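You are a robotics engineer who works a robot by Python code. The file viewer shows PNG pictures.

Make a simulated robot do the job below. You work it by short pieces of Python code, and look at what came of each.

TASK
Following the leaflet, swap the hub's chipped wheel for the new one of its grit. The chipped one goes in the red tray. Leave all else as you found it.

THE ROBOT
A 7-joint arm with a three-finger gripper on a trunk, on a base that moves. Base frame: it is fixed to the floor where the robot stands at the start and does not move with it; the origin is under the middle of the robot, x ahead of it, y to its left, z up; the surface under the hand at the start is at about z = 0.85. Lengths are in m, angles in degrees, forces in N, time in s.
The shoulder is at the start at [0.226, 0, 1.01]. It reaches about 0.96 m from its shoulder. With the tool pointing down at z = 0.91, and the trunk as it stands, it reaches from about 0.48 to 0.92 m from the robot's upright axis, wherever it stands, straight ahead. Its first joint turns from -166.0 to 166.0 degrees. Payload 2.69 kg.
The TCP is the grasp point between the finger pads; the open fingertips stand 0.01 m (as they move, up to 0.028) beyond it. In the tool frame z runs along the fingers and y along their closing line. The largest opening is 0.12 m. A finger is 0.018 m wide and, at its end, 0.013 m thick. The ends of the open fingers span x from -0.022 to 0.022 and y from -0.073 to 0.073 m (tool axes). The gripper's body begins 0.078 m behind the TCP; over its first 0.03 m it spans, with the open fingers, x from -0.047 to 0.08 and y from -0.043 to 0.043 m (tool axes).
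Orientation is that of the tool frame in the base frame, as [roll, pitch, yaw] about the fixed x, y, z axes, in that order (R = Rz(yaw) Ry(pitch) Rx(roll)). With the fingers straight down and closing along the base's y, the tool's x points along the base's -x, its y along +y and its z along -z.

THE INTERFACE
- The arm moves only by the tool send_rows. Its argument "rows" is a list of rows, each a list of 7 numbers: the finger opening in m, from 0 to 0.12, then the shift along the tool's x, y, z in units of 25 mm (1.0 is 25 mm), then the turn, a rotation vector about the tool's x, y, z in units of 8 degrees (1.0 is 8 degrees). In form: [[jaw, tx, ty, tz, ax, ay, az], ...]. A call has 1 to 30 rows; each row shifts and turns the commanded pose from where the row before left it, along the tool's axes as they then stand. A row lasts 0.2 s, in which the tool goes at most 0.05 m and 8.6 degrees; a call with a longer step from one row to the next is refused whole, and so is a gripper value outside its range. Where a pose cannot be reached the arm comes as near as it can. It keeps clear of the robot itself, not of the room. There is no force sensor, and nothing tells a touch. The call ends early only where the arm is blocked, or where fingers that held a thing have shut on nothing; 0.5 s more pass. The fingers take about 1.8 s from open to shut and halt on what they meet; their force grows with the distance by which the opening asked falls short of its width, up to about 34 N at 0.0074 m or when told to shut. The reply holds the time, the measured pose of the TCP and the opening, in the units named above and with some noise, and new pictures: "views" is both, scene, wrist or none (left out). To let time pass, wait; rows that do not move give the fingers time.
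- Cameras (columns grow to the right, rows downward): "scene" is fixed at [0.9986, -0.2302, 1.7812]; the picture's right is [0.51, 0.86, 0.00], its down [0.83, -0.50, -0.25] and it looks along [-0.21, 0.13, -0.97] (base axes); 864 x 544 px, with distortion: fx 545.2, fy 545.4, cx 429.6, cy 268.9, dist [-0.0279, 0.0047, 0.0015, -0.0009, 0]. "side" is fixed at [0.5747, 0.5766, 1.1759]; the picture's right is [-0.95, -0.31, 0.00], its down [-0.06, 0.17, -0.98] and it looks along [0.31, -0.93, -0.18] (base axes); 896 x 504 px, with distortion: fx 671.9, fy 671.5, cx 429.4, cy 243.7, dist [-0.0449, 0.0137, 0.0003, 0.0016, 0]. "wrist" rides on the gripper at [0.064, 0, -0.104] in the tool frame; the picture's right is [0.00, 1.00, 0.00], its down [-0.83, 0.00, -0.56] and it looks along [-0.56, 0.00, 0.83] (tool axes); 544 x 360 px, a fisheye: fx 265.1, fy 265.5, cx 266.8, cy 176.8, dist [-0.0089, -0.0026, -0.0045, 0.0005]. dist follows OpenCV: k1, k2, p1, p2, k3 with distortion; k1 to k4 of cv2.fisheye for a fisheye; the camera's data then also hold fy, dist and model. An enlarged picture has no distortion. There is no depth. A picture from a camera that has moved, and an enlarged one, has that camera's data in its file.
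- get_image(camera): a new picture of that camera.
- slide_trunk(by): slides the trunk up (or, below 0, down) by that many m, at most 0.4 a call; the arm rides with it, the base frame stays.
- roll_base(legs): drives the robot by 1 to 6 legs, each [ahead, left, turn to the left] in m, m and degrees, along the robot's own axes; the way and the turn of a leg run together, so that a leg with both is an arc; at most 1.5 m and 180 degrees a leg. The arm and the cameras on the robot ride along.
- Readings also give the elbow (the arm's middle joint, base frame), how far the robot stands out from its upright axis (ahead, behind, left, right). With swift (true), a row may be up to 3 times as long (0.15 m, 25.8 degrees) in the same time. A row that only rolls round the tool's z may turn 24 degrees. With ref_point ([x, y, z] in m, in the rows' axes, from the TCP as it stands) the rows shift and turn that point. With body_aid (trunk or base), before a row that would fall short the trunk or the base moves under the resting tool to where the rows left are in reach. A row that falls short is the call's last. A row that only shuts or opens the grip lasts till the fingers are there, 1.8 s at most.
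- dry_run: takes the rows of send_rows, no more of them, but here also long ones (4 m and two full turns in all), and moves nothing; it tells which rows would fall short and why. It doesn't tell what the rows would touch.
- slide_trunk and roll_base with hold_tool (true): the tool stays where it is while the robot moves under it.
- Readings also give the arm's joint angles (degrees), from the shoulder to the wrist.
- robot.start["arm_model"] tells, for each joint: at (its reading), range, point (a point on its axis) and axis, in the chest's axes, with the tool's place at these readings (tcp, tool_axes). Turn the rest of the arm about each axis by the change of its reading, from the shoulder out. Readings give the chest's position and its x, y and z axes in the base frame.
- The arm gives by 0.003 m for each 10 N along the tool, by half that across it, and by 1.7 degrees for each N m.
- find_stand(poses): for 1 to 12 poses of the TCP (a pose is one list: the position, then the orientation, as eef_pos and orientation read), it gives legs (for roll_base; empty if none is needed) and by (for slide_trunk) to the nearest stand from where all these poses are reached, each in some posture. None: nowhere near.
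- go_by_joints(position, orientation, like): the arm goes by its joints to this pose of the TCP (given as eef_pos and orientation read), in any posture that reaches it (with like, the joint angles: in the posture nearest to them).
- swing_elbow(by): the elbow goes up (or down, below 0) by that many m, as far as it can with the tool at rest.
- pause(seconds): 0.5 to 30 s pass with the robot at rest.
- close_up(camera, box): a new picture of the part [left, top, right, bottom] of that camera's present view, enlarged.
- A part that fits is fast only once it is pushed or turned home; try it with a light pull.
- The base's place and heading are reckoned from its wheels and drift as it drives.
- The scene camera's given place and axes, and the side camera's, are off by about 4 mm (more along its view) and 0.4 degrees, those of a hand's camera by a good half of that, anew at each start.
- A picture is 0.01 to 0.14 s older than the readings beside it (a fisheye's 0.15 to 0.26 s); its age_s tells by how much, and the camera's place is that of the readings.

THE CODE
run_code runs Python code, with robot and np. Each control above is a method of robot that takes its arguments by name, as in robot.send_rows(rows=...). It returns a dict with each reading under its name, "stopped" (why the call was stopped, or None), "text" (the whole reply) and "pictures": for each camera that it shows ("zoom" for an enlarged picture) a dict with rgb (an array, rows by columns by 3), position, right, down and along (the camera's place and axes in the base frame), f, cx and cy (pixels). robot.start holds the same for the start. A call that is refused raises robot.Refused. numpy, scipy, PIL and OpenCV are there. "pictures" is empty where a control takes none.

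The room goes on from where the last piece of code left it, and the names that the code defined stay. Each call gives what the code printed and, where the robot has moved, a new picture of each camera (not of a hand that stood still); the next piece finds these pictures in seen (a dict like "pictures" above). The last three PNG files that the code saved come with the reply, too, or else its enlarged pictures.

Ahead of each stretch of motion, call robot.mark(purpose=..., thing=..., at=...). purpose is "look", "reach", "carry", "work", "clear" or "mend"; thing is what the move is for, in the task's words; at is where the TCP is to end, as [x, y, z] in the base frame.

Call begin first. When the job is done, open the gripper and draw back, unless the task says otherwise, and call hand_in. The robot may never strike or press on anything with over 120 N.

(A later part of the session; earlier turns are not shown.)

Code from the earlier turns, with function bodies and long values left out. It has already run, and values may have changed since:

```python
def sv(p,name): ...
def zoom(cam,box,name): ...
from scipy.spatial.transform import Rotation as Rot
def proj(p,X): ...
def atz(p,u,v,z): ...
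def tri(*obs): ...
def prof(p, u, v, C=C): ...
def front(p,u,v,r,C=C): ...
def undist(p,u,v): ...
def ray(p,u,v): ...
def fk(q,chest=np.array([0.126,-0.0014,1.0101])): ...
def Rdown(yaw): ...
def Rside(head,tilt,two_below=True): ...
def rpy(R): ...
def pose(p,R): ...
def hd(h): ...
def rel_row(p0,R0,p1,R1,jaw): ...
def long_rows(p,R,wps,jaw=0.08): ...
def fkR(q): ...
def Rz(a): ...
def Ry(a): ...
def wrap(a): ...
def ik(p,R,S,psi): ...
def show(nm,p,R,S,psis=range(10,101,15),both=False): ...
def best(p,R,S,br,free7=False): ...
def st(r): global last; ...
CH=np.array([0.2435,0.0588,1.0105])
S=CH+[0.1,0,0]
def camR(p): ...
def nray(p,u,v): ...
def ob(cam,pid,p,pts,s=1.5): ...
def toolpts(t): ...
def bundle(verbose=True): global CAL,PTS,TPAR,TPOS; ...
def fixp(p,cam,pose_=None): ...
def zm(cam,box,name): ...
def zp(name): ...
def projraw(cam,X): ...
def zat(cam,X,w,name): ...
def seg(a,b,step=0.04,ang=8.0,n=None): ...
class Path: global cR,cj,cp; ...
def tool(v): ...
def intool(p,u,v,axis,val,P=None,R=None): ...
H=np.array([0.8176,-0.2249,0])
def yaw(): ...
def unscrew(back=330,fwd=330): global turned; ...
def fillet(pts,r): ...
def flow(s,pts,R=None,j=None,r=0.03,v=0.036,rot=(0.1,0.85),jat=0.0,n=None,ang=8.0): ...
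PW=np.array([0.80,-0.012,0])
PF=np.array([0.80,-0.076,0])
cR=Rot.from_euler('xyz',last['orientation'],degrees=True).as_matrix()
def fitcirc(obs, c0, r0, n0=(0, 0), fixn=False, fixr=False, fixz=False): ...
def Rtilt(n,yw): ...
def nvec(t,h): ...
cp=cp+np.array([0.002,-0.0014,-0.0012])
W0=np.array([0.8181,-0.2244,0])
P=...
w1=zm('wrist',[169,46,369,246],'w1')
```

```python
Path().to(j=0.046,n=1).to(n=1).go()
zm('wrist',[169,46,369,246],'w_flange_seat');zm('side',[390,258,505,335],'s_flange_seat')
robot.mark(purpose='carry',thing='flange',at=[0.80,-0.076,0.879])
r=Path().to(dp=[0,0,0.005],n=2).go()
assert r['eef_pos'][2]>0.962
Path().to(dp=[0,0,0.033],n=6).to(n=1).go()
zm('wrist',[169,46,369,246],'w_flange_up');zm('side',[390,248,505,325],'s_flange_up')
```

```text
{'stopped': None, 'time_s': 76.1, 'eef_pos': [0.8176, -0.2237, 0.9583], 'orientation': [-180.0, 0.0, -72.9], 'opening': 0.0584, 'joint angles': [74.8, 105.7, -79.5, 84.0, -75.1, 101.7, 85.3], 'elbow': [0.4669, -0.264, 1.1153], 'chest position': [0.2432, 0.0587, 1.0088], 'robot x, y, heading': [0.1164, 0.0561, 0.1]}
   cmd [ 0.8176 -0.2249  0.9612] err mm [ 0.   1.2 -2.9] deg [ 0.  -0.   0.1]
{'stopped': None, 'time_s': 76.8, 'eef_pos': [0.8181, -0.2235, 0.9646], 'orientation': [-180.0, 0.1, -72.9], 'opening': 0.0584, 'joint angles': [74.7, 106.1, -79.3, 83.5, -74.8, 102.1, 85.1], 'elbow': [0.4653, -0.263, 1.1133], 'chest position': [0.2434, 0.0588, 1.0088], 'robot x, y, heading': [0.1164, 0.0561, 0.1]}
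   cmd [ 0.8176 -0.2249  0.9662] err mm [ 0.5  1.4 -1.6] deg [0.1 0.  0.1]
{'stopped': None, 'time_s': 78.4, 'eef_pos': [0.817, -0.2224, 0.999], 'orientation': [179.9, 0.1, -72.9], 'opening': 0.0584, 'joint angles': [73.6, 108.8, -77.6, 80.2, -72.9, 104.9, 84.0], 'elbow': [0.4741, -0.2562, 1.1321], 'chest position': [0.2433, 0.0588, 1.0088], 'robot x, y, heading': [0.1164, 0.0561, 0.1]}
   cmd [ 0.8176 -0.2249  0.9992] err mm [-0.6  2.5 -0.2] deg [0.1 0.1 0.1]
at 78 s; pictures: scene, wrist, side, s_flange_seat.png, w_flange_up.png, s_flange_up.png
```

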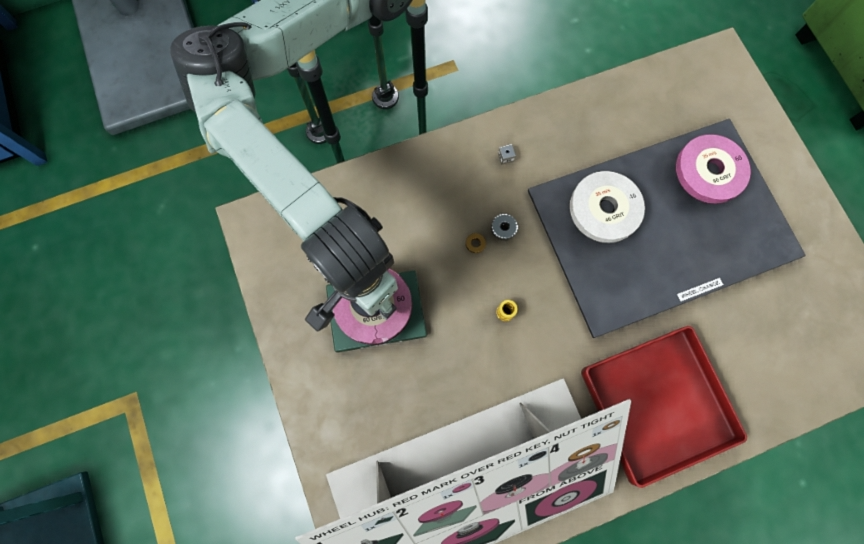

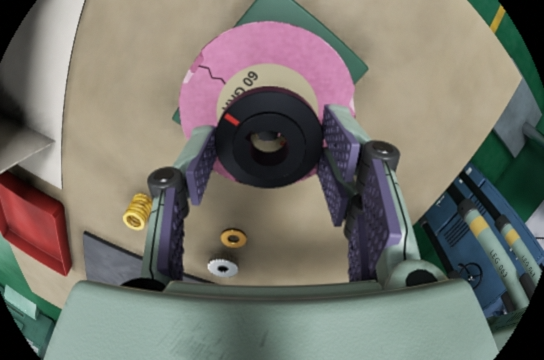

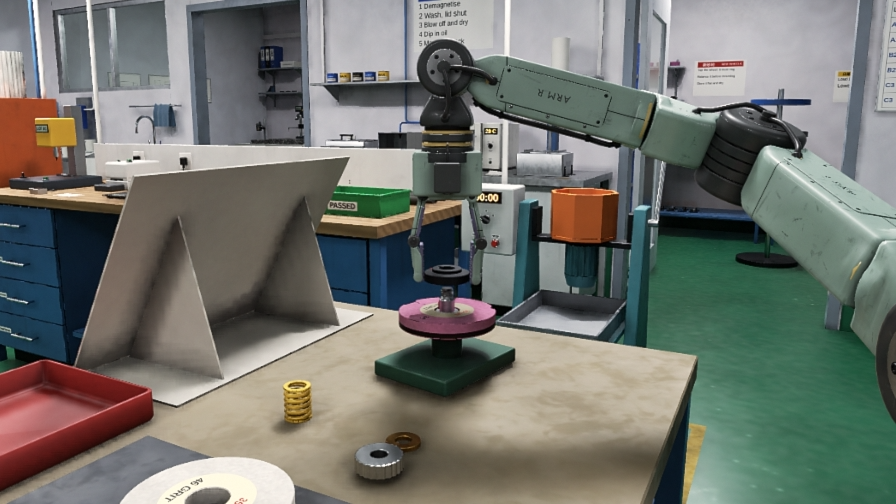

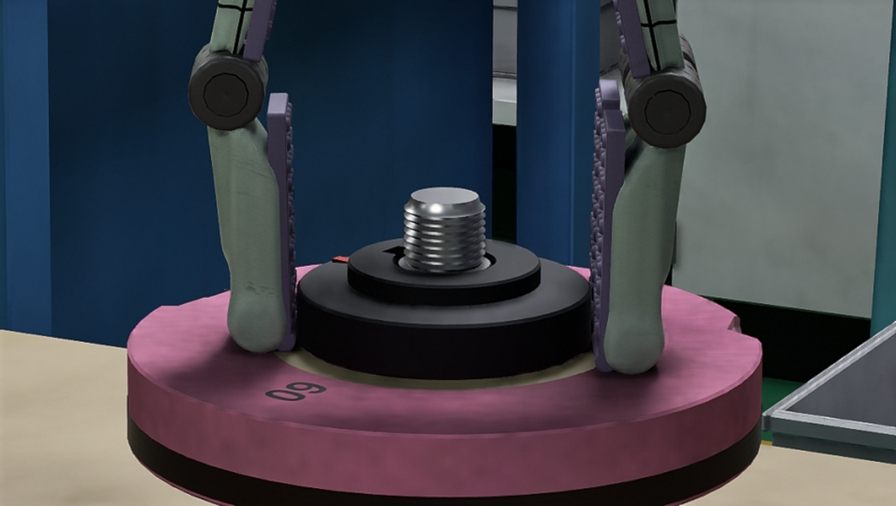

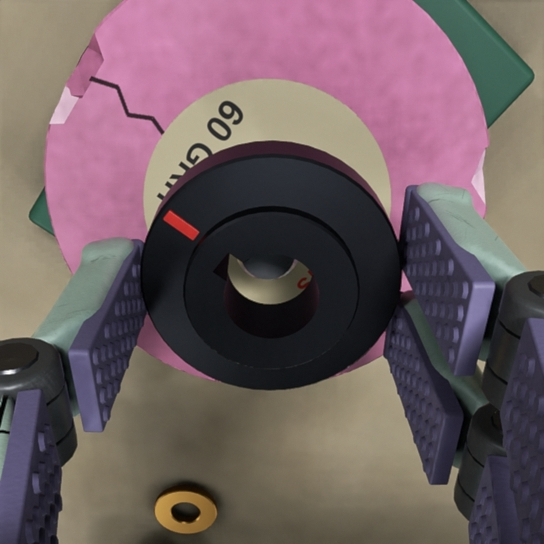

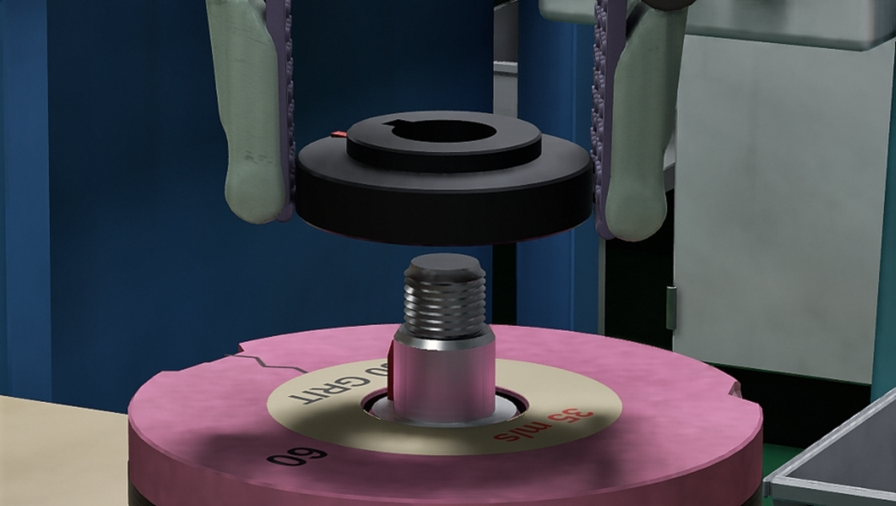

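```python
P=Path().flow([cp+[0,0.02,0.008],PF+[0,0,0.995],PF+[0,0,0.883]],r=[0.02,0.05]).to(PF+[0,0,0.8787],n=2).to(n=1)
if P.dry(): P.go()
robot.mark(purpose='clear',thing='flange',at=[0.80,-0.076,0.94])
Path().to(j=0.072,n=1).go()
zm('wrist',[169,46,369,246],'w_flange_table');c1=zm('scene',[330,272,412,326],'c_key');zm('side',[365,265,530,400],'s1')
```

```text
13 rows: every row is in reach
{'stopped': None, 'time_s': 81.0, 'eef_pos': [0.8012, -0.0747, 0.8794], 'orientation': [179.9, 0.1, -72.9], 'opening': 0.0584, 'joint angles': [70.9, 102.1, -83.5, 106.4, -76.4, 92.7, 109.6], 'elbow': [0.4929, -0.2599, 1.0895], 'chest position': [0.2431, 0.0578, 1.0094], 'robot x, y, heading': [0.1164, 0.0561, 0.1]}
   cmd [ 0.8    -0.076   0.8787] err mm [1.2 1.3 0.7] deg [0.1 0.1 0.1]
{'stopped': None, 'time_s': 81.8, 'eef_pos': [0.8012, -0.0747, 0.8794], 'orientation': [179.9, 0.1, -72.9], 'opening': 0.0718, 'joint angles': [70.9, 102.1, -83.5, 106.4, -76.4, 92.7, 109.6], 'elbow': [0.4929, -0.2599, 1.0895], 'chest position': [0.2429, 0.0579, 1.0094], 'robot x, y, heading': [0.1164, 0.0561, 0.1]}
   cmd [ 0.8    -0.076   0.8787] err mm [1.2 1.3 0.7] deg [0.1 0.1 0.1]
at 82 s; pictures: scene, wrist, side, w_flange_table.png, c_key.png, s1.png
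```

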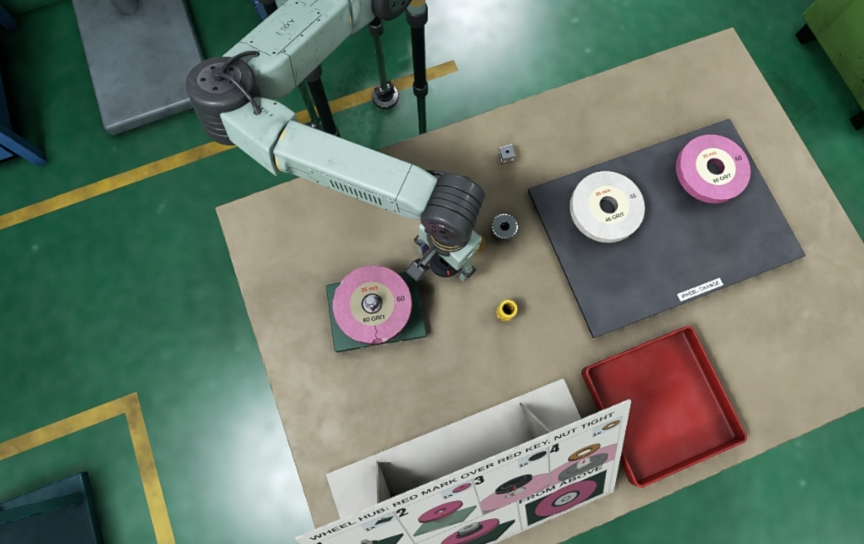

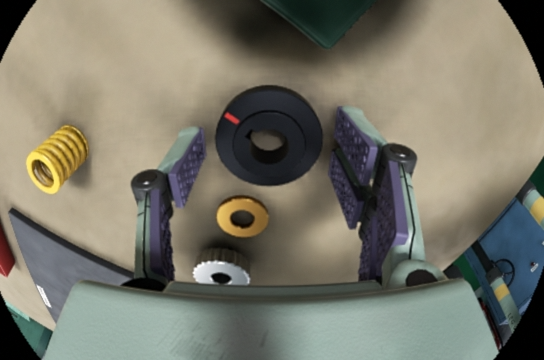

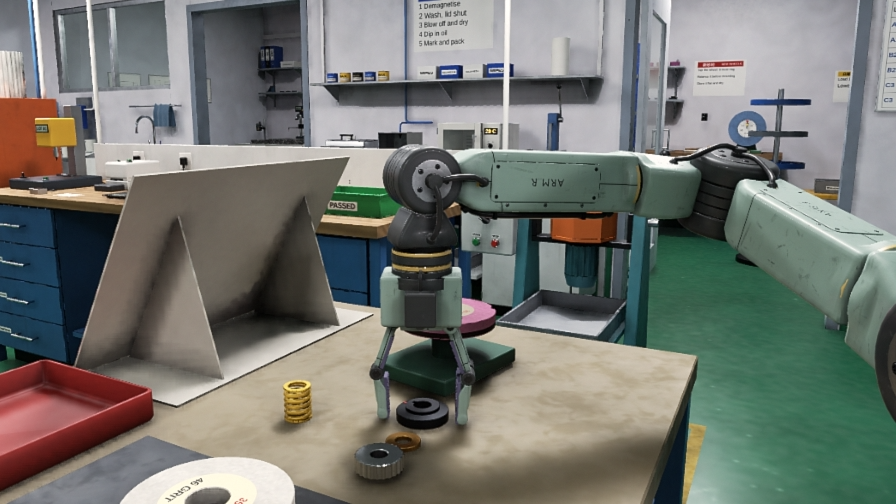

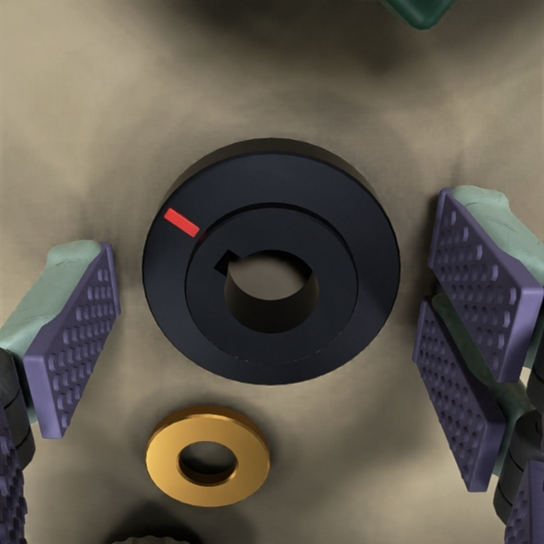

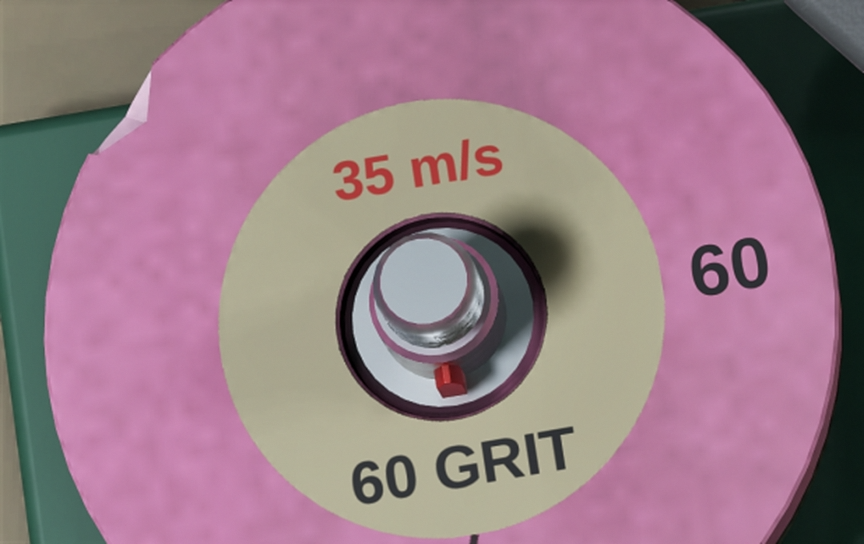

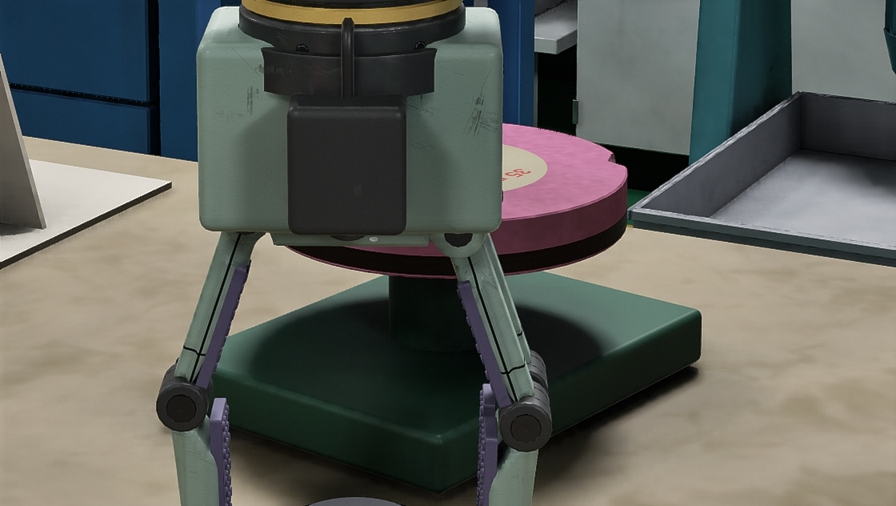

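```python
def gpts(j):
    h=j/2
    g=[(x,s*y,z) for s in(1,-1) for x in(-.023,0,.023) for y,z in((h,.03),(h+.014,.03),(h+.02,-.021),(.043,-.078),(.043,-.135))]
    g+=[(.08,y,z) for y in(-.015,.015) for z in(-.1,-.125)]+[(-.047,y,z) for y in(-.018,.018) for z in(-.085,-.125)]
    g+=[(r*np.cos(a),r*np.sin(a),z) for a in np.linspace(0,6.28,12) for r,z in((.034,-.16),(.036,-.19),(.052,-.235))]
    return np.array(g)
def clear(p,R,j):
    X=p+gpts(j)@R.T;r=np.linalg.norm(X[:,:2]-H[:2],axis=1)
    dh=np.minimum(np.hypot(np.maximum(r-0.0625,0),np.maximum(np.abs(X[:,2]-0.92)-0.01,0)),np.hypot(np.maximum(r-0.01,0),np.maximum(X[:,2]-0.96,0)))
    return round(X[:,2].min()-0.848,3),round(dh.min(),3)
p1=np.array([0.785,-0.08,0.95]);qa=ik(p1,Rdown(107),S,85)[0][0]
HH=5
tp=H-0.112*hd(HH)+[0,0,0.925];tR=Rside(HH,0)
for psi in (55,65):
    qb=ik(tp,tR,S,psi)[1][0];print(qa,qb)
    for s in np.linspace(0,1,11):
        p_,R_,pts=fk(qa+(qb-qa)*s,CH);print(round(s,1),p_,pts[3],clear(p_,R_,0.044))
```

```text
[ 72.815  106.2646 -76.1008 104.9064 -70.5014  98.6729 108.5801] [ 123.5579  114.4602 -119.237   133.3903  -92.8416  -37.4372   91.9978]
0.0 [ 0.785 -0.08   0.95 ] [ 0.4777 -0.259   1.1194] (np.float64(0.072), np.float64(0.063))
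0.1 [ 0.8051 -0.0958  0.9231] [ 0.4494 -0.2687  1.1218] (np.float64(0.04), np.float64(0.045))
0.2 [ 0.8208 -0.1146  0.9014] [ 0.4202 -0.2759  1.1242] (np.float64(0.014), np.float64(0.023))
0.3 [ 0.8306 -0.1348  0.885 ] [ 0.3905 -0.2806  1.1266] (np.float64(-0.006), np.float64(0.012))
0.4 [ 0.8339 -0.1549  0.8741] [ 0.3602 -0.2826  1.1289] (np.float64(-0.02), np.float64(0.001))
0.5 [ 0.8301 -0.1739  0.8687] [ 0.3298 -0.2819  1.1313] (np.float64(-0.026), np.float64(0.0))
0.6 [ 0.8192 -0.1908  0.8689] [ 0.2995 -0.2784  1.1337] (np.float64(-0.026), np.float64(0.0))
0.7 [ 0.8011 -0.2054  0.8749] [ 0.2695 -0.2722  1.1362] (np.float64(-0.019), np.float64(0.0))
0.8 [ 0.7762 -0.2174  0.8864] [ 0.2401 -0.2633  1.1387] (np.float64(-0.006), np.float64(0.0))
0.9 [ 0.7445 -0.2271  0.9033] [ 0.2115 -0.2516  1.1412] (np.float64(0.015), np.float64(0.0))
1.0 [ 0.706  -0.2346  0.925 ] [ 0.1841 -0.2372  1.1439] (np.float64(0.026), np.float64(0.021))
[ 72.815  106.2646 -76.1008 104.9064 -70.5014  98.6729 108.5801] [ 127.9232  106.2379 -113.7498  133.3903  -98.1733  -28.2965   93.62  ]
0.0 [ 0.785 -0.08   0.95 ] [ 0.4777 -0.259   1.1194] (np.float64(0.072), np.float64(0.063))
0.1 [ 0.8029 -0.1004  0.9229] [ 0.4471 -0.2709  1.1172] (np.float64(0.04), np.float64(0.043))
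0.2 [ 0.8164 -0.123   0.9011] [ 0.4154 -0.2799  1.115 ] (np.float64(0.013), np.float64(0.018))
0.3 [ 0.8244 -0.1459  0.8847] [ 0.3827 -0.2859  1.1128] (np.float64(-0.006), np.float64(0.011))
0.4 [ 0.8263 -0.1678  0.8739] [ 0.3494 -0.2888  1.1105] (np.float64(-0.02), np.float64(0.0))
0.5 [ 0.8219 -0.1873  0.8686] [ 0.3157 -0.2883  1.1083] (np.float64(-0.026), np.float64(0.0))
0.6 [ 0.8111 -0.2038  0.869 ] [ 0.2821 -0.2846  1.1061] (np.float64(-0.026), np.float64(0.0))
0.7 [ 0.7939 -0.2167  0.8751] [ 0.2488 -0.2776  1.1039] (np.float64(-0.019), np.float64(0.0))
0.8 [ 0.7707 -0.2259  0.8866] [ 0.2161 -0.2672  1.1017] (np.float64(-0.006), np.float64(0.0))
0.9 [ 0.7414 -0.2318  0.9035] [ 0.1844 -0.2536  1.0996] (np.float64(0.015), np.float64(0.0))
1.0 [ 0.706  -0.2346  0.925 ] [ 0.1541 -0.2368  1.0975] (np.float64(0.026), np.float64(0.021))
at 82 s; pictures: none, as the robot has not moved
```

```python
def jcheck(qa,qb,j,pr=False):
    o=[]
    for s in np.linspace(0,1,11):
        p_,R_,pts=fk(qa+(qb-qa)*s,CH);o.append(clear(p_,R_,j))
        if pr: print(round(s,1),p_,pts[3],[float(x) for x in o[-1]])
    return np.min(o,axis=0)
tp=H-0.135*hd(HH)+[0,0,0.955];tR=Rside(HH,0);qb=ik(tp,tR,S,60)[1][0];print(qb)
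for p1,t,h in [([0.74,-0.10,0.97],50,10),([0.72,-0.12,0.98],45,10),([0.72,-0.12,0.98],35,10),([0.70,-0.15,0.98],35,10),([0.72,-0.10,1.0],90,17)]:
    for psi in (70,85):
        qa=ik(np.array(p1),Rside(h,t),S,psi)[0][0];print(p1,t,np.round(qa),jcheck(qa,qb,0.044))
print(np.round(Rside(17,90)-Rdown(107),3))
```

```text
[ 132.3467  113.2299 -111.6265  135.5665 -100.8688  -31.9291  101.2304]
[0.74, -0.1, 0.97] 50 [113. 116. -73. 135. -73.  44. 111.] [0.056 0.   ]
[0.74, -0.1, 0.97] 50 [108. 103. -69. 135. -81.  58. 115.] [0.054 0.   ]
[0.72, -0.12, 0.98] 45 [122. 116. -72. 137. -69.  38. 103.] [0.056 0.001]
[0.72, -0.12, 0.98] 45 [117. 103. -68. 137. -78.  51. 108.] [0.056 0.   ]
[0.72, -0.12, 0.98] 35 [126. 115. -76. 142. -76.  25. 105.] [0.056 0.008]
[0.72, -0.12, 0.98] 35 [122. 101. -72. 142. -85.  39. 109.] [0.056 0.003]
[0.7, -0.15, 0.98] 35 [132. 115. -77. 140. -62.  24.  87.] [0.056 0.021]
[0.7, -0.15, 0.98] 35 [128. 101. -73. 140. -75.  37.  97.] [0.056 0.008]
[0.72, -0.1, 1.0] 90 [ 88. 121. -75. 111. -55.  92. 101.] [0.015 0.   ]
[0.72, -0.1, 1.0] 90 [ 83. 110. -68. 111. -63. 102. 107.] [0.017 0.   ]
[[ 0.  0.  0.]
 [ 0. -0.  0.]
 [ 0. -0.  0.]]
at 82 s; pictures: none, as the robot has not moved
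```

```python
tp=H-0.135*hd(HH)+[0,0,0.94];qb=ik(tp,tR,S,58)[1][0];print(qb)
for p1,t,h in [([0.68,-0.16,0.97],35,5),([0.67,-0.18,0.97],32,5),([0.665,-0.18,0.96],35,0)]:
    for psi in (70,85):
        qa=ik(np.array(p1),Rside(h,t),S,psi)[0][0];print(p1,t,np.round(qa),jcheck(qa,qb,0.044))
    P=Path().flow([cp+[0,0,0.065],p1],R=Rside(h,t),j=0.044,jat=0.5,r=0.04,rot=(0.25,1.0));P.dry();print([tuple(map(float,clear(*l))) for l in P.L])
```

```text
[ 130.3648  113.5739 -115.1494  135.0666  -99.796   -34.3625   98.4982]
[0.68, -0.16, 0.97] 35 [136. 114. -77. 144. -70.  23.  96.] [0.041 0.026]
[0.68, -0.16, 0.97] 35 [133. 100. -73. 144. -81.  37. 103.] [0.041 0.015]
10 rows: every row is in reach
[(0.001, 0.049), (0.006, 0.055), (0.024, 0.065), (0.049, 0.062), (0.06, 0.058), (0.066, 0.042), (0.068, 0.037), (0.07, 0.041), (0.073, 0.049), (0.074, 0.057), (0.075, 0.061)]
[0.67, -0.18, 0.97] 32 [140. 114. -80. 142. -61.  19.  82.] [0.041 0.034]
[0.67, -0.18, 0.97] 32 [137. 100. -76. 142. -76.  33.  94.] [0.041 0.024]
10 rows: every row is in reach
[(0.001, 0.049), (0.007, 0.055), (0.026, 0.065), (0.053, 0.061), (0.061, 0.052), (0.066, 0.035), (0.068, 0.031), (0.07, 0.039), (0.072, 0.05), (0.074, 0.059), (0.076, 0.065)]
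[0.665, -0.18, 0.96] 35 [140. 114. -78. 145. -78.  23. 103.] [0.041 0.033]
[0.665, -0.18, 0.96] 35 [136. 100. -75. 145. -86.  37. 107.] [0.041 0.023]
10 rows: every row is in reach
[(0.001, 0.049), (0.007, 0.055), (0.026, 0.065), (0.053, 0.061), (0.06, 0.05), (0.062, 0.033), (0.062, 0.027), (0.063, 0.034), (0.064, 0.046), (0.064, 0.056), (0.065, 0.063)]
at 82 s; pictures: scene, wrist, side
```

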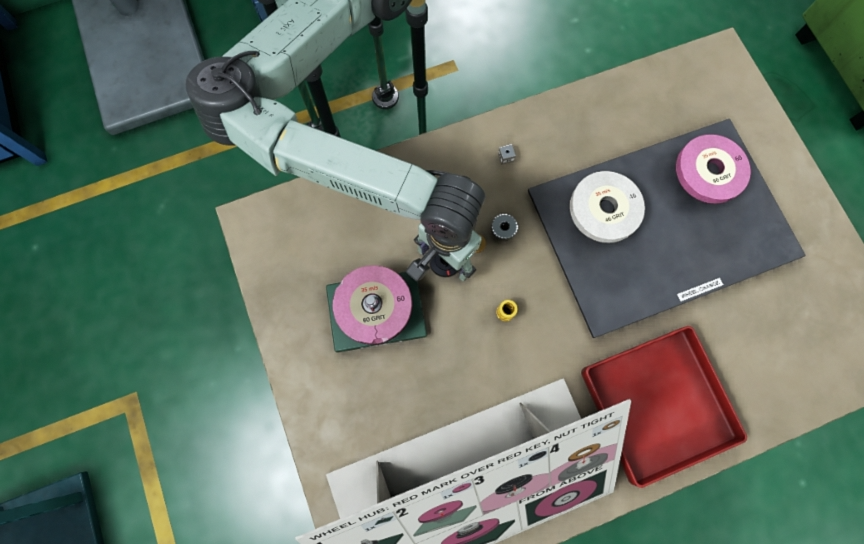

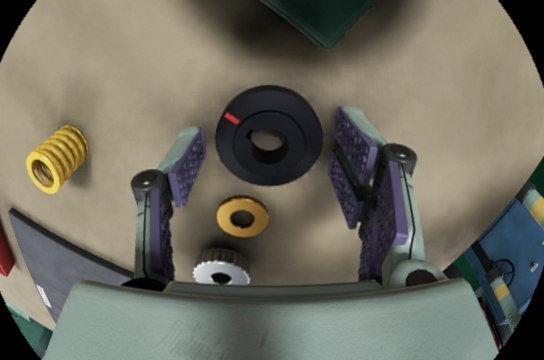

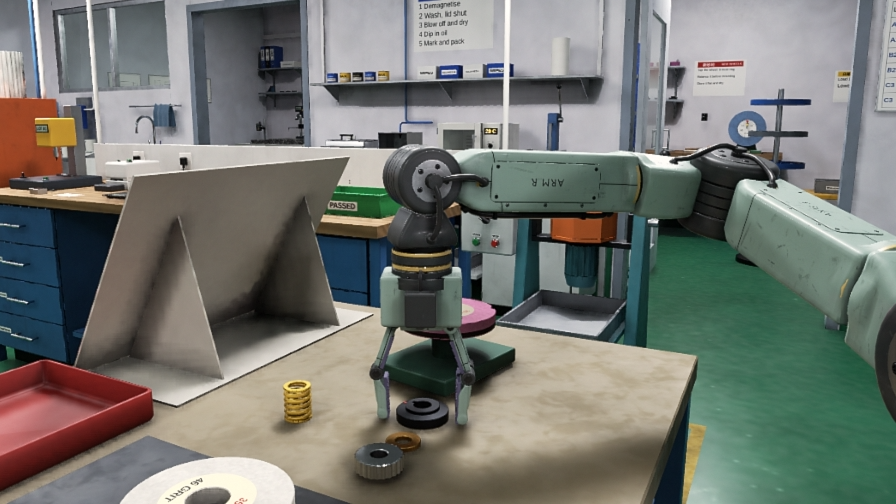

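```python
G=H-0.065*hd(HH)+[0,0,0.920]
robot.mark(purpose='reach',thing='chipped wheel',at=[float(x) for x in G])
Path().flow([cp+[0,0,0.08],[0.67,-0.18,0.97]],R=Rside(5,32),j=0.044,jat=0.5,r=0.045,rot=(0.25,1.0)).go()
qa=np.array(last['joint angles']);m=jcheck(qa,qb,0.044,True)
assert m.min()>0.018
r=st(robot.go_by_joints(position=[float(x) for x in tp],orientation=[float(x) for x in rpy(tR)],like=[float(x) for x in qb]))
cp,cR=tp.copy(),tR.copy()
assert not r['stopped']
Path().flow([H-0.105*hd(HH)+[0,0,0.921]],n=4).to(n=2).go()
p=zm('side',[380,250,660,410],'s1');w1=zm('wrist',[150,0,390,240],'w1');c1=zm('scene',[250,170,450,370],'c1')
```

```text
{'stopped': None, 'time_s': 84.6, 'eef_pos': [0.6706, -0.1793, 0.971], 'orientation': [-121.9, -0.1, -85.0], 'opening': 0.0436, 'joint angles': [118.7, 58.7, -56.2, 142.7, -95.1, 77.2, 98.3], 'elbow': [0.2136, -0.2339, 0.8384], 'chest position': [0.2429, 0.0579, 1.0095], 'robot x, y, heading': [0.1165, 0.0561, 0.1]}
   cmd [ 0.67 -0.18  0.97] err mm [0.6 0.7 1. ] deg [-0.1 -0.1  0. ]
0.0 [ 0.6698 -0.18    0.9705] [ 0.2167 -0.2341  0.8402] [0.076, 0.066]
0.1 [ 0.695  -0.17    0.9764] [ 0.2056 -0.244   0.8686] [0.082, 0.048]
0.2 [ 0.7156 -0.1619  0.9777] [ 0.1952 -0.2513  0.8978] [0.084, 0.033]
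0.3 [ 0.7313 -0.1569  0.9753] [ 0.1855 -0.2559  0.9278] [0.082, 0.02]
0.4 [ 0.742  -0.1559  0.9699] [ 0.1766 -0.2578  0.9582] [0.078, 0.011]
0.5 [ 0.7472 -0.1594  0.9627] [ 0.1688 -0.2572  0.9889] [0.072, 0.004]
0.6 [ 0.7468 -0.1675  0.9549] [ 0.1622 -0.254   1.0197] [0.065, 0.0]
0.7 [ 0.7403 -0.18    0.9475] [ 0.1568 -0.2485  1.0505] [0.059, 0.0]
0.8 [ 0.7276 -0.1964  0.9418] [ 0.153  -0.2405  1.081 ] [0.054, 0.0]
0.9 [ 0.7085 -0.2157  0.9389] [ 0.1507 -0.2303  1.1112] [0.05, 0.016]
1.0 [ 0.6831 -0.2366  0.94  ] [ 0.1502 -0.2179  1.1407] [0.041, 0.042]
Traceback (most recent call last):
  File "code51", line 6, in <module>
    assert m.min()>0.018
           ^^^^^^^^^^^^^
AssertionError
at 85 s; pictures: scene, wrist, side
```

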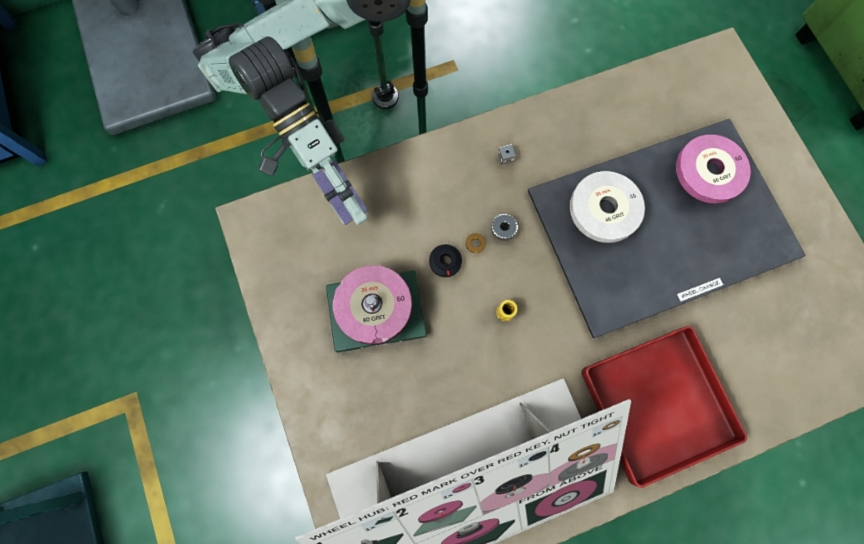

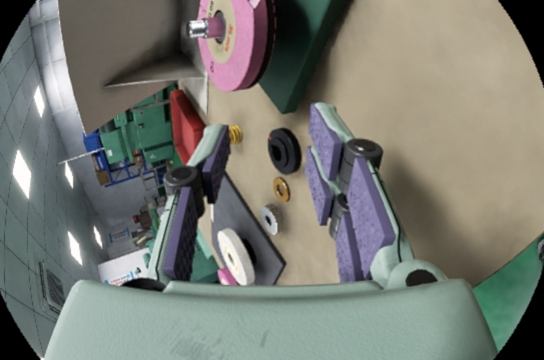

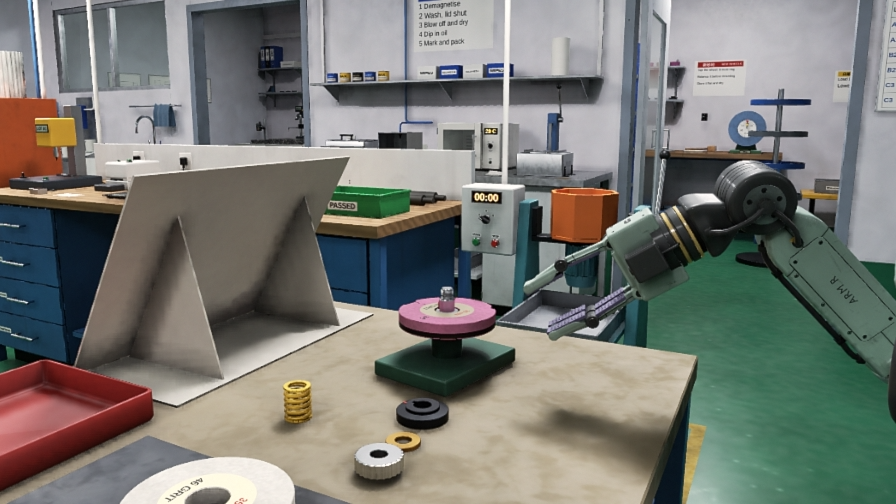

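```python
for d,z in [(0.135,0.99),(0.15,0.97),(0.15,0.99),(0.165,0.95),(0.165,0.97),(0.18,0.94),(0.18,0.96)]:
    for psi in (58,68):
        tp=H-d*hd(HH)+[0,0,z];qb=ik(tp,tR,S,psi)[1][0];print(d,z,psi,np.round(qb),jcheck(qa,qb,0.044))
# model of the arm's own elbow choice: least joint motion
def jac(q):
    p,R,pts=fk(q,CH);a=fkR(q);return p,R,pts,np.vstack([np.cross(a,p-pts).T,a.T])
def simq(q,L,w=np.ones(7)):
    q=np.array(q,float);out=[]
    for a,b in zip(L,L[1:]):
        for pt,Rt,_ in seg(a,b,n=4):
            for it in range(3):
                p,R,pts,J=jac(q);e=np.r_[pt-p,Rot.from_matrix(Rt@R.T).as_rotvec()];Jw=J/w
                q+=np.degrees(Jw.T@np.linalg.solve(Jw@Jw.T+1e-6*np.eye(6),e)/w)
        out.append((q.copy(),pts[3]))
    return out
sv_=cp.copy(),cR.copy()
cp,cR=PF+[0,0,0.8787],Rdown(107);Pt=Path().flow([cp+[0,0,0.08],[0.67,-0.18,0.97]],R=Rside(5,32),r=0.045,rot=(0.25,1.0));cp,cR=sv_
print(simq([70.9,102.1,-83.5,106.4,-76.4,92.7,109.6],Pt.L)[-1])
```

```text
0.135 0.99 58 [ 135.  118. -107.  136. -100.  -32.  106.] [0.076 0.015]
0.135 0.99 68 [ 137.  109. -102.  136. -108.  -23.  111.] [0.076 0.024]
0.15 0.97 58 [ 136.  116. -110.  137. -104.  -34.  106.] [0.071 0.003]
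0.15 0.97 68 [ 139.  107. -105.  137. -112.  -25.  112.] [0.071 0.015]
0.15 0.99 58 [ 137.  118. -107.  137. -104.  -33.  109.] [0.076 0.019]
0.15 0.99 68 [ 140.  109. -102.  137. -113.  -24.  116.] [0.076 0.03 ]
0.165 0.95 58 [ 137.  115. -113.  136. -108.  -35.  106.] [0.051 0.001]
0.165 0.95 68 [ 140.  106. -109.  136. -117.  -26.  113.] [0.051 0.01 ]
0.165 0.97 58 [ 138.  116. -110.  137. -108.  -34.  109.] [0.071 0.008]
0.165 0.97 68 [ 141.  108. -105.  137. -117.  -26.  116.] [0.071 0.022]
0.18 0.94 58 [ 139.  114. -115.  136. -112.  -36.  108.] [0.041 0.002]
0.18 0.94 68 [ 142.  105. -110.  136. -123.  -28.  116.] [0.041 0.013]
0.18 0.96 58 [ 140.  116. -112.  137. -112.  -36.  111.] [0.061 0.009]
0.18 0.96 68 [ 144.  107. -107.  137. -122.  -27.  119.] [0.061 0.023]
(array([125.017 ,  68.3549, -62.9088, 142.488 , -91.1571,  65.9959,
        98.6718]), array([ 0.1739, -0.2381,  0.8926]))
at 85 s; pictures: none, as the robot has not moved
```

```python
for w in ([1,1,1,1,1.3,1.3,1.3],[1,1,1,1,1.5,1.5,1.5],[1,1,1,1,2,2,2]): print(w,np.round(simq([70.9,102.1,-83.5,106.4,-76.4,92.7,109.6],Pt.L,np.array(w,float))[-1][0]))
tp=H-0.15*hd(HH)+[0,0,0.99];qb=ik(tp,tR,S,65)[1][0];print(jcheck(qa,qb,0.044))
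r=st(robot.go_by_joints(position=[float(x) for x in tp],orientation=[float(x) for x in rpy(tR)],like=[float(x) for x in qb]))
cp,cR=tp.copy(),tR.copy()
assert not r['stopped']
P=Path().flow([H-0.135*hd(HH)+[0,0,0.925],H-0.106*hd(HH)+[0,0,0.921]],r=0.03,n=7).to(n=2)
o=simq(last['joint angles'],P.L,np.array([1,1,1,1,1.4,1.4,1.4]));print(o[-1],[tuple(map(float,clear(*l))) for l in P.L])
if P.dry() and o[-1][1][2]>1.0: P.go()
p=zm('side',[380,250,660,410],'s1');w1=zm('wrist',[150,0,390,240],'w1');c1=zm('scene',[250,170,450,370],'c1')
```

```text
[1, 1, 1, 1, 1.3, 1.3, 1.3] [123.  64. -60. 142. -93.  71.  99.]
[1, 1, 1, 1, 1.5, 1.5, 1.5] [121.  62. -59. 142. -93.  73.  98.]
[1, 1, 1, 1, 2, 2, 2] [119.  59. -57. 142. -95.  77.  98.]
[0.076 0.027]
Traceback (most recent call last):
  File "code53", line 4, in <module>
    r=st(robot.go_by_joints(position=[float(x) for x in tp],orientation=[float(x) for x in rpy(tR)],like=[float(x) for x in qb]))
         ~~~~~~~~~~~~~~~~~~^^^^^^^^^^^^^^^^^^^^^^^^^^^^^^^^^^^^^^^^^^^^^^^^^^^^^^^^^^^^^^^^^^^^^^^^^^^^^^^^^^^^^^^^^^^^^^^^^^^^^
Refused: it found no way there; nothing moved
at 85 s; pictures: scene, wrist, side
```

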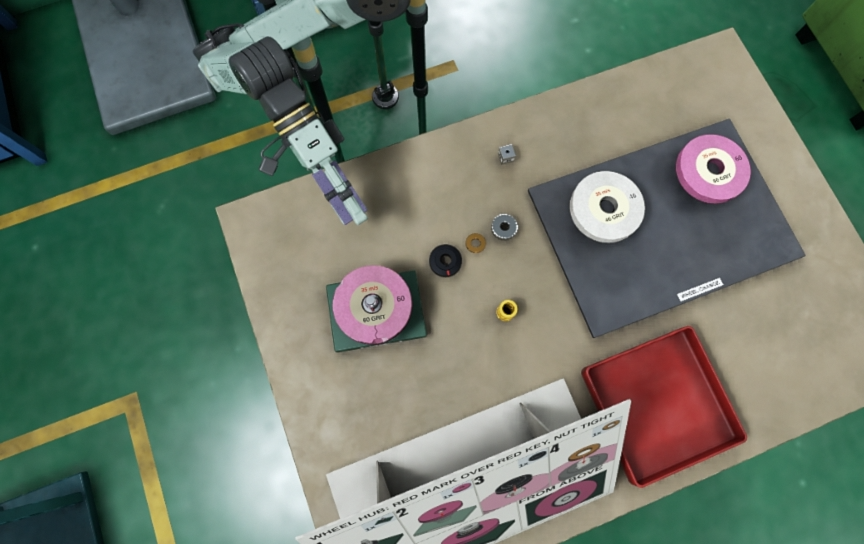

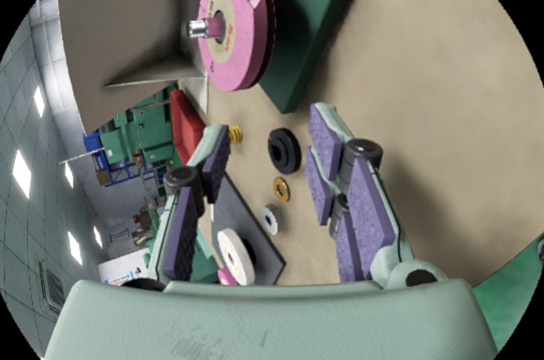

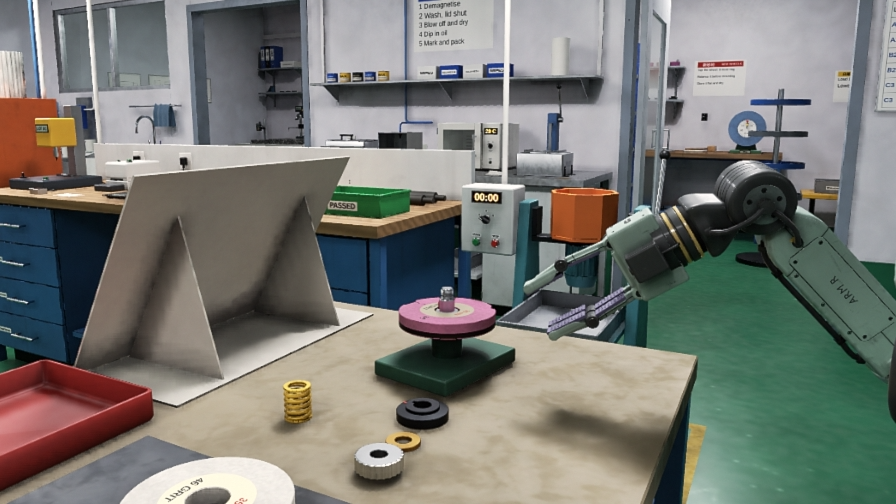

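```python
WJ=np.array([1,1,1,1,2,2,2.])
for h in (15,5,-5,-15,-25):
    for d,z in ((0.15,0.99),(0.11,1.0),(0.106,0.921),(0.065,0.92),(0.065,0.985)):
        t_=H-d*hd(h)+[0,0,z];print(h,d,z,np.round(ik(t_,Rside(h,0),S,55)[1][0]),robot.find_stand(poses=[pose(t_,Rside(h,0))])['legs'])
zm('scene',[170,0,470,190],'c1')
```

```text
15 0.15 0.99 [ 131.  119. -111.  125. -124.  -44.  130.] []
15 0.11 1.0 [ 126.  120. -110.  124. -117.  -40.  126.] []
15 0.106 0.921 [ 120.  113. -120.  122. -116.  -41.  115.] []
15 0.065 0.92 [ 113.  112. -120.  121. -109.  -39.  110.] []
15 0.065 0.985 [ 118.  118. -112.  123. -109.  -37.  118.] []
5 0.15 0.99 [ 136.  121. -108.  137. -102.  -36.  108.] []
5 0.11 1.0 [ 130.  121. -107.  135.  -92.  -34.  103.] []
5 0.106 0.921 [ 122.  114. -120.  133.  -92.  -38.   91.] []
5 0.065 0.92 [ 115.  114. -120.  130.  -83.  -38.   85.] []
5 0.065 0.985 [ 120.  120. -110.  132.  -82.  -34.   93.] []
-5 0.15 0.99 [ 138.  122. -106.  148.  -70.  -36.   78.] []
-5 0.11 1.0 [ 130.  122. -104.  145.  -59.  -36.   72.] []
-5 0.106 0.921 [ 121.  115. -120.  142.  -64.  -43.   64.] []
-5 0.065 0.92 [ 113.  114. -120.  138.  -58.  -44.   62.] []
-5 0.065 0.985 [ 119.  121. -108.  140.  -52.  -38.   66.] []
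-15 0.15 0.99 [ 134.  123. -104.  157.  -39.  -47.   52.] [[0.0, 0.075, 0.0]]
-15 0.11 1.0 [ 126.  123. -102.  152.  -32.  -48.   50.] [[0.0, 0.075, 0.0]]
-15 0.106 0.921 [ 114.  115. -122.  149.  -43.  -58.   46.] [[0.0, 0.075, 0.0]]
-15 0.065 0.92 [ 107.  115. -121.  144.  -39.  -58.   47.] []
-15 0.065 0.985 [ 115.  121. -107.  146.  -29.  -51.   48.] []
-25 0.15 0.99 [ 119.  123. -104.  163.  -17.  -70.   38.] [[-0.075, 0.075, 0.0]]
-25 0.11 1.0 [ 115.  123. -101.  157.  -12.  -68.   38.] [[-0.075, 0.0, 0.0]]
-25 0.106 0.921 [ 102.  115. -123.  154.  -28.  -78.   38.] [[0.0, 0.075, 0.0]]
-25 0.065 0.92 [  98.  115. -121.  147.  -24.  -75.   39.] [[-0.075, 0.0, 0.0]]
-25 0.065 0.985 [ 106.  122. -107.  150.  -13.  -68.   39.] [[0.0, 0.075, 0.0]]
at 85 s; pictures: scene, wrist, side, c1.png
```

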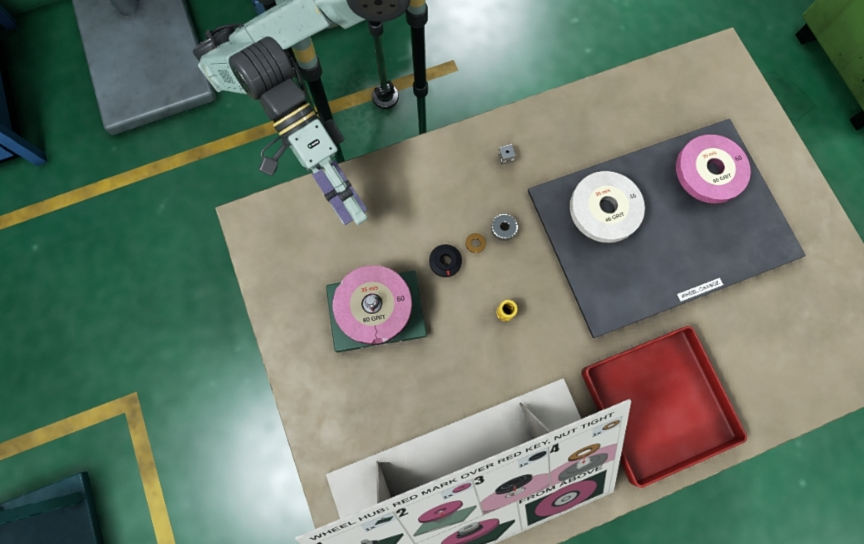

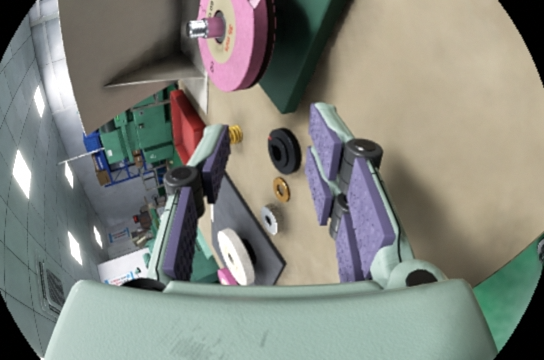

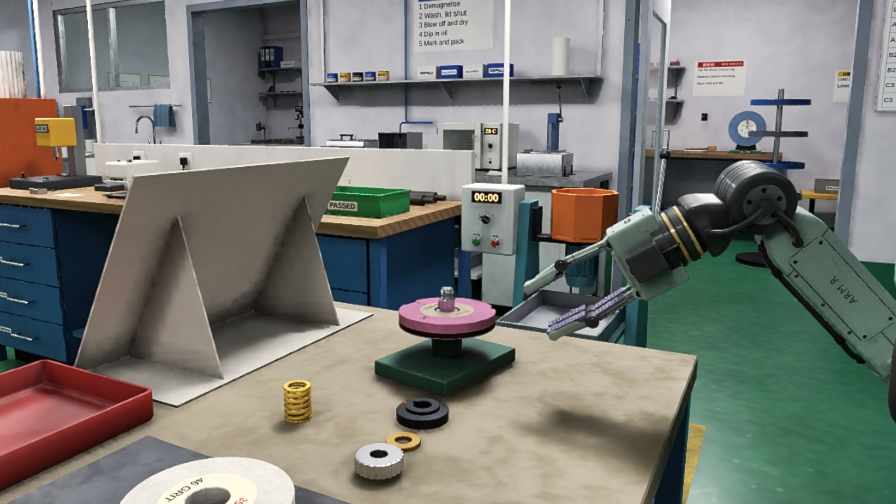

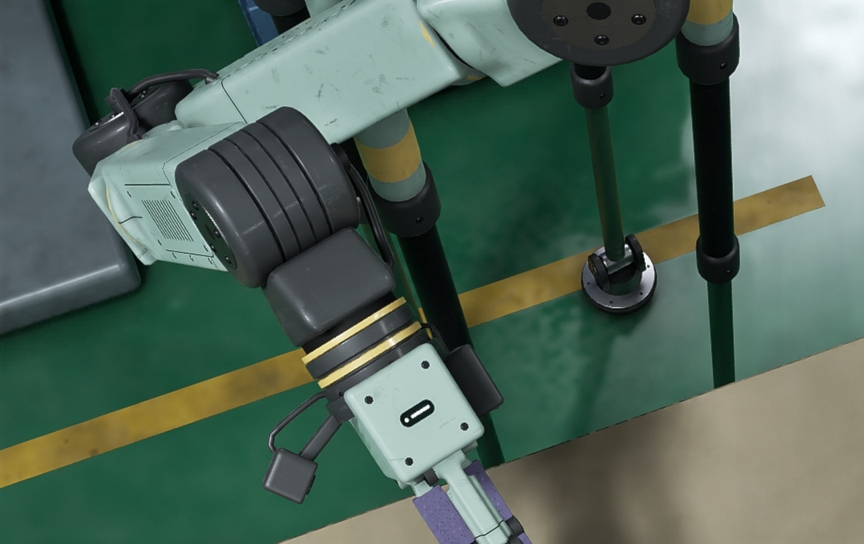

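```python
done=False
for h,d,z,psi in [(10,0.135,1.01,65),(10,0.115,1.02,62),(12,0.12,1.04,65),(12,0.09,1.04,62),(10,0.065,1.05,62)]:
    tp=H-d*hd(h)+[0,0,z];tR=Rside(h,0);qb=ik(tp,tR,S,psi)[1][0];m=jcheck(qa,qb,0.044);print(h,d,z,np.round(qb),m)
    if m.min()<0.025: continue
    try:
        r=st(robot.go_by_joints(position=[float(x) for x in tp],orientation=[float(x) for x in rpy(tR)],like=[float(x) for x in qb]))
        cp,cR=tp.copy(),tR.copy();done=True;break
    except robot.Refused as e: print(e)
```

```text
10 0.135 1.01 [ 136.  113. -101.  131. -122.  -29.  129.] [0.076 0.036]
it found no way there; nothing moved
10 0.115 1.02 [ 132.  116. -101.  130. -114.  -30.  124.] [0.076 0.033]
it found no way there; nothing moved
12 0.12 1.04 [ 134.  114.  -97.  128. -124.  -30.  136.] [0.076 0.041]
it found no way there; nothing moved
12 0.09 1.04 [ 128.  117.  -99.  127. -115.  -29.  128.] [0.076 0.035]
it found no way there; nothing moved
10 0.065 1.05 [ 125.  118.  -97.  127. -104.  -26.  120.] [0.076 0.029]
it found no way there; nothing moved
at 85 s; pictures: scene, wrist, side
```

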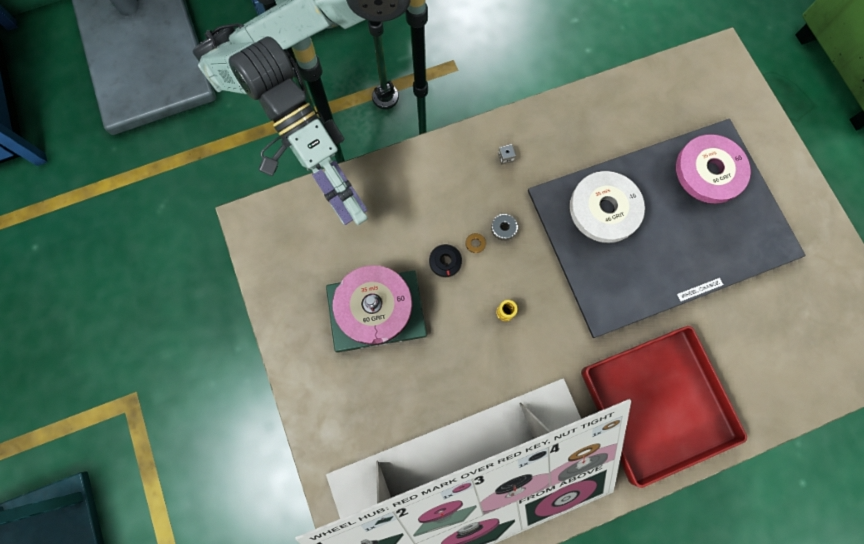

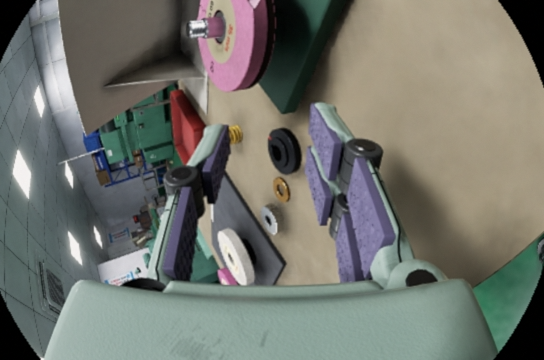

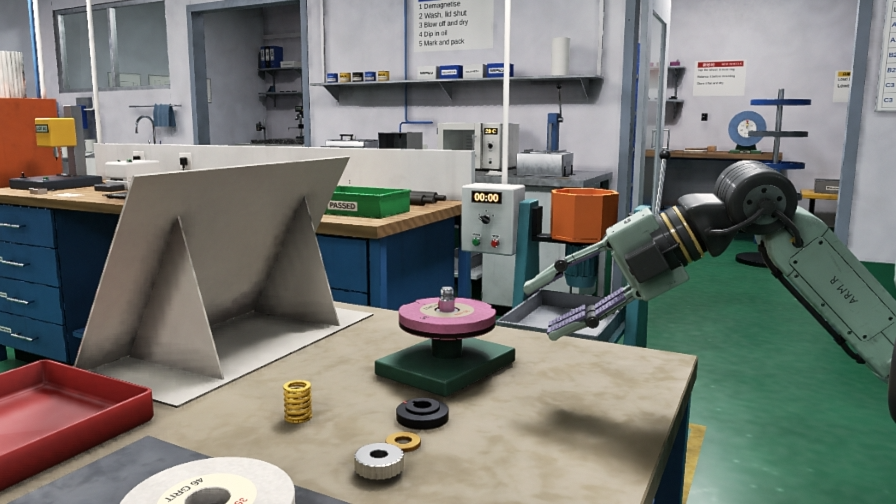

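```python
r=st(robot.swing_elbow(by=0.28));print(r['text'])
qa=np.array(last['joint angles'])
for h,d,z,psi in [(8,0.125,0.94,60),(8,0.135,0.96,60),(8,0.135,0.99,62),(10,0.115,1.02,62)]:
    tp=H-d*hd(h)+[0,0,z];tR=Rside(h,0);qb=ik(tp,tR,S,psi)[1][0];m=jcheck(qa,qb,0.044);print(h,d,z,np.round(qb),m)
```

```text
{'stopped': None, 'time_s': 85.1, 'eef_pos': [0.6707, -0.1791, 0.9707], 'orientation': [-122.1, -0.1, -85.2], 'opening': 0.0436, 'joint angles': [118.6, 58.8, -56.2, 142.7, -95.1, 77.3, 98.5], 'elbow': [0.2171, -0.2321, 0.8414], 'chest position': [0.2429, 0.0579, 1.0093], 'robot x, y, heading': [0.1164, 0.0561, 0.1]}
time_s: 85.1
eef_pos: [0.6707, -0.1791, 0.9707]
orientation: [-122.1, -0.1, -85.2]
opening: 0.0436
joint angles: [118.6, 58.8, -56.2, 142.7, -95.1, 77.3, 98.5]
elbow: [0.2171, -0.2321, 0.8414]
out of reach, approached as far as the arm can: row 1
trunk travel left (down, up): [-0.587, 0.026]
robot x, y, heading: [0.1164, 0.0561, 0.1]
stands out: [0.595, 0.306, 0.306, 0.359]
chest position: [0.2429, 0.0579, 1.0093]
chest axes: [[1.0, 0.0026, 0.0], [-0.0026, 1.0, 0.0], [0.0, 0.0, 1.0]]
8 0.125 0.94 [ 129.  111. -114.  131. -108.  -33.  106.] [0.041 0.   ]
8 0.135 0.96 [ 132.  113. -111.  132. -110.  -33.  111.] [0.061 0.   ]
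8 0.135 0.99 [ 135.  114. -105.  133. -112.  -31.  117.] [0.076 0.024]
10 0.115 1.02 [ 132.  116. -101.  130. -114.  -30.  124.] [0.076 0.032]
at 85 s; pictures: scene, wrist, side
```

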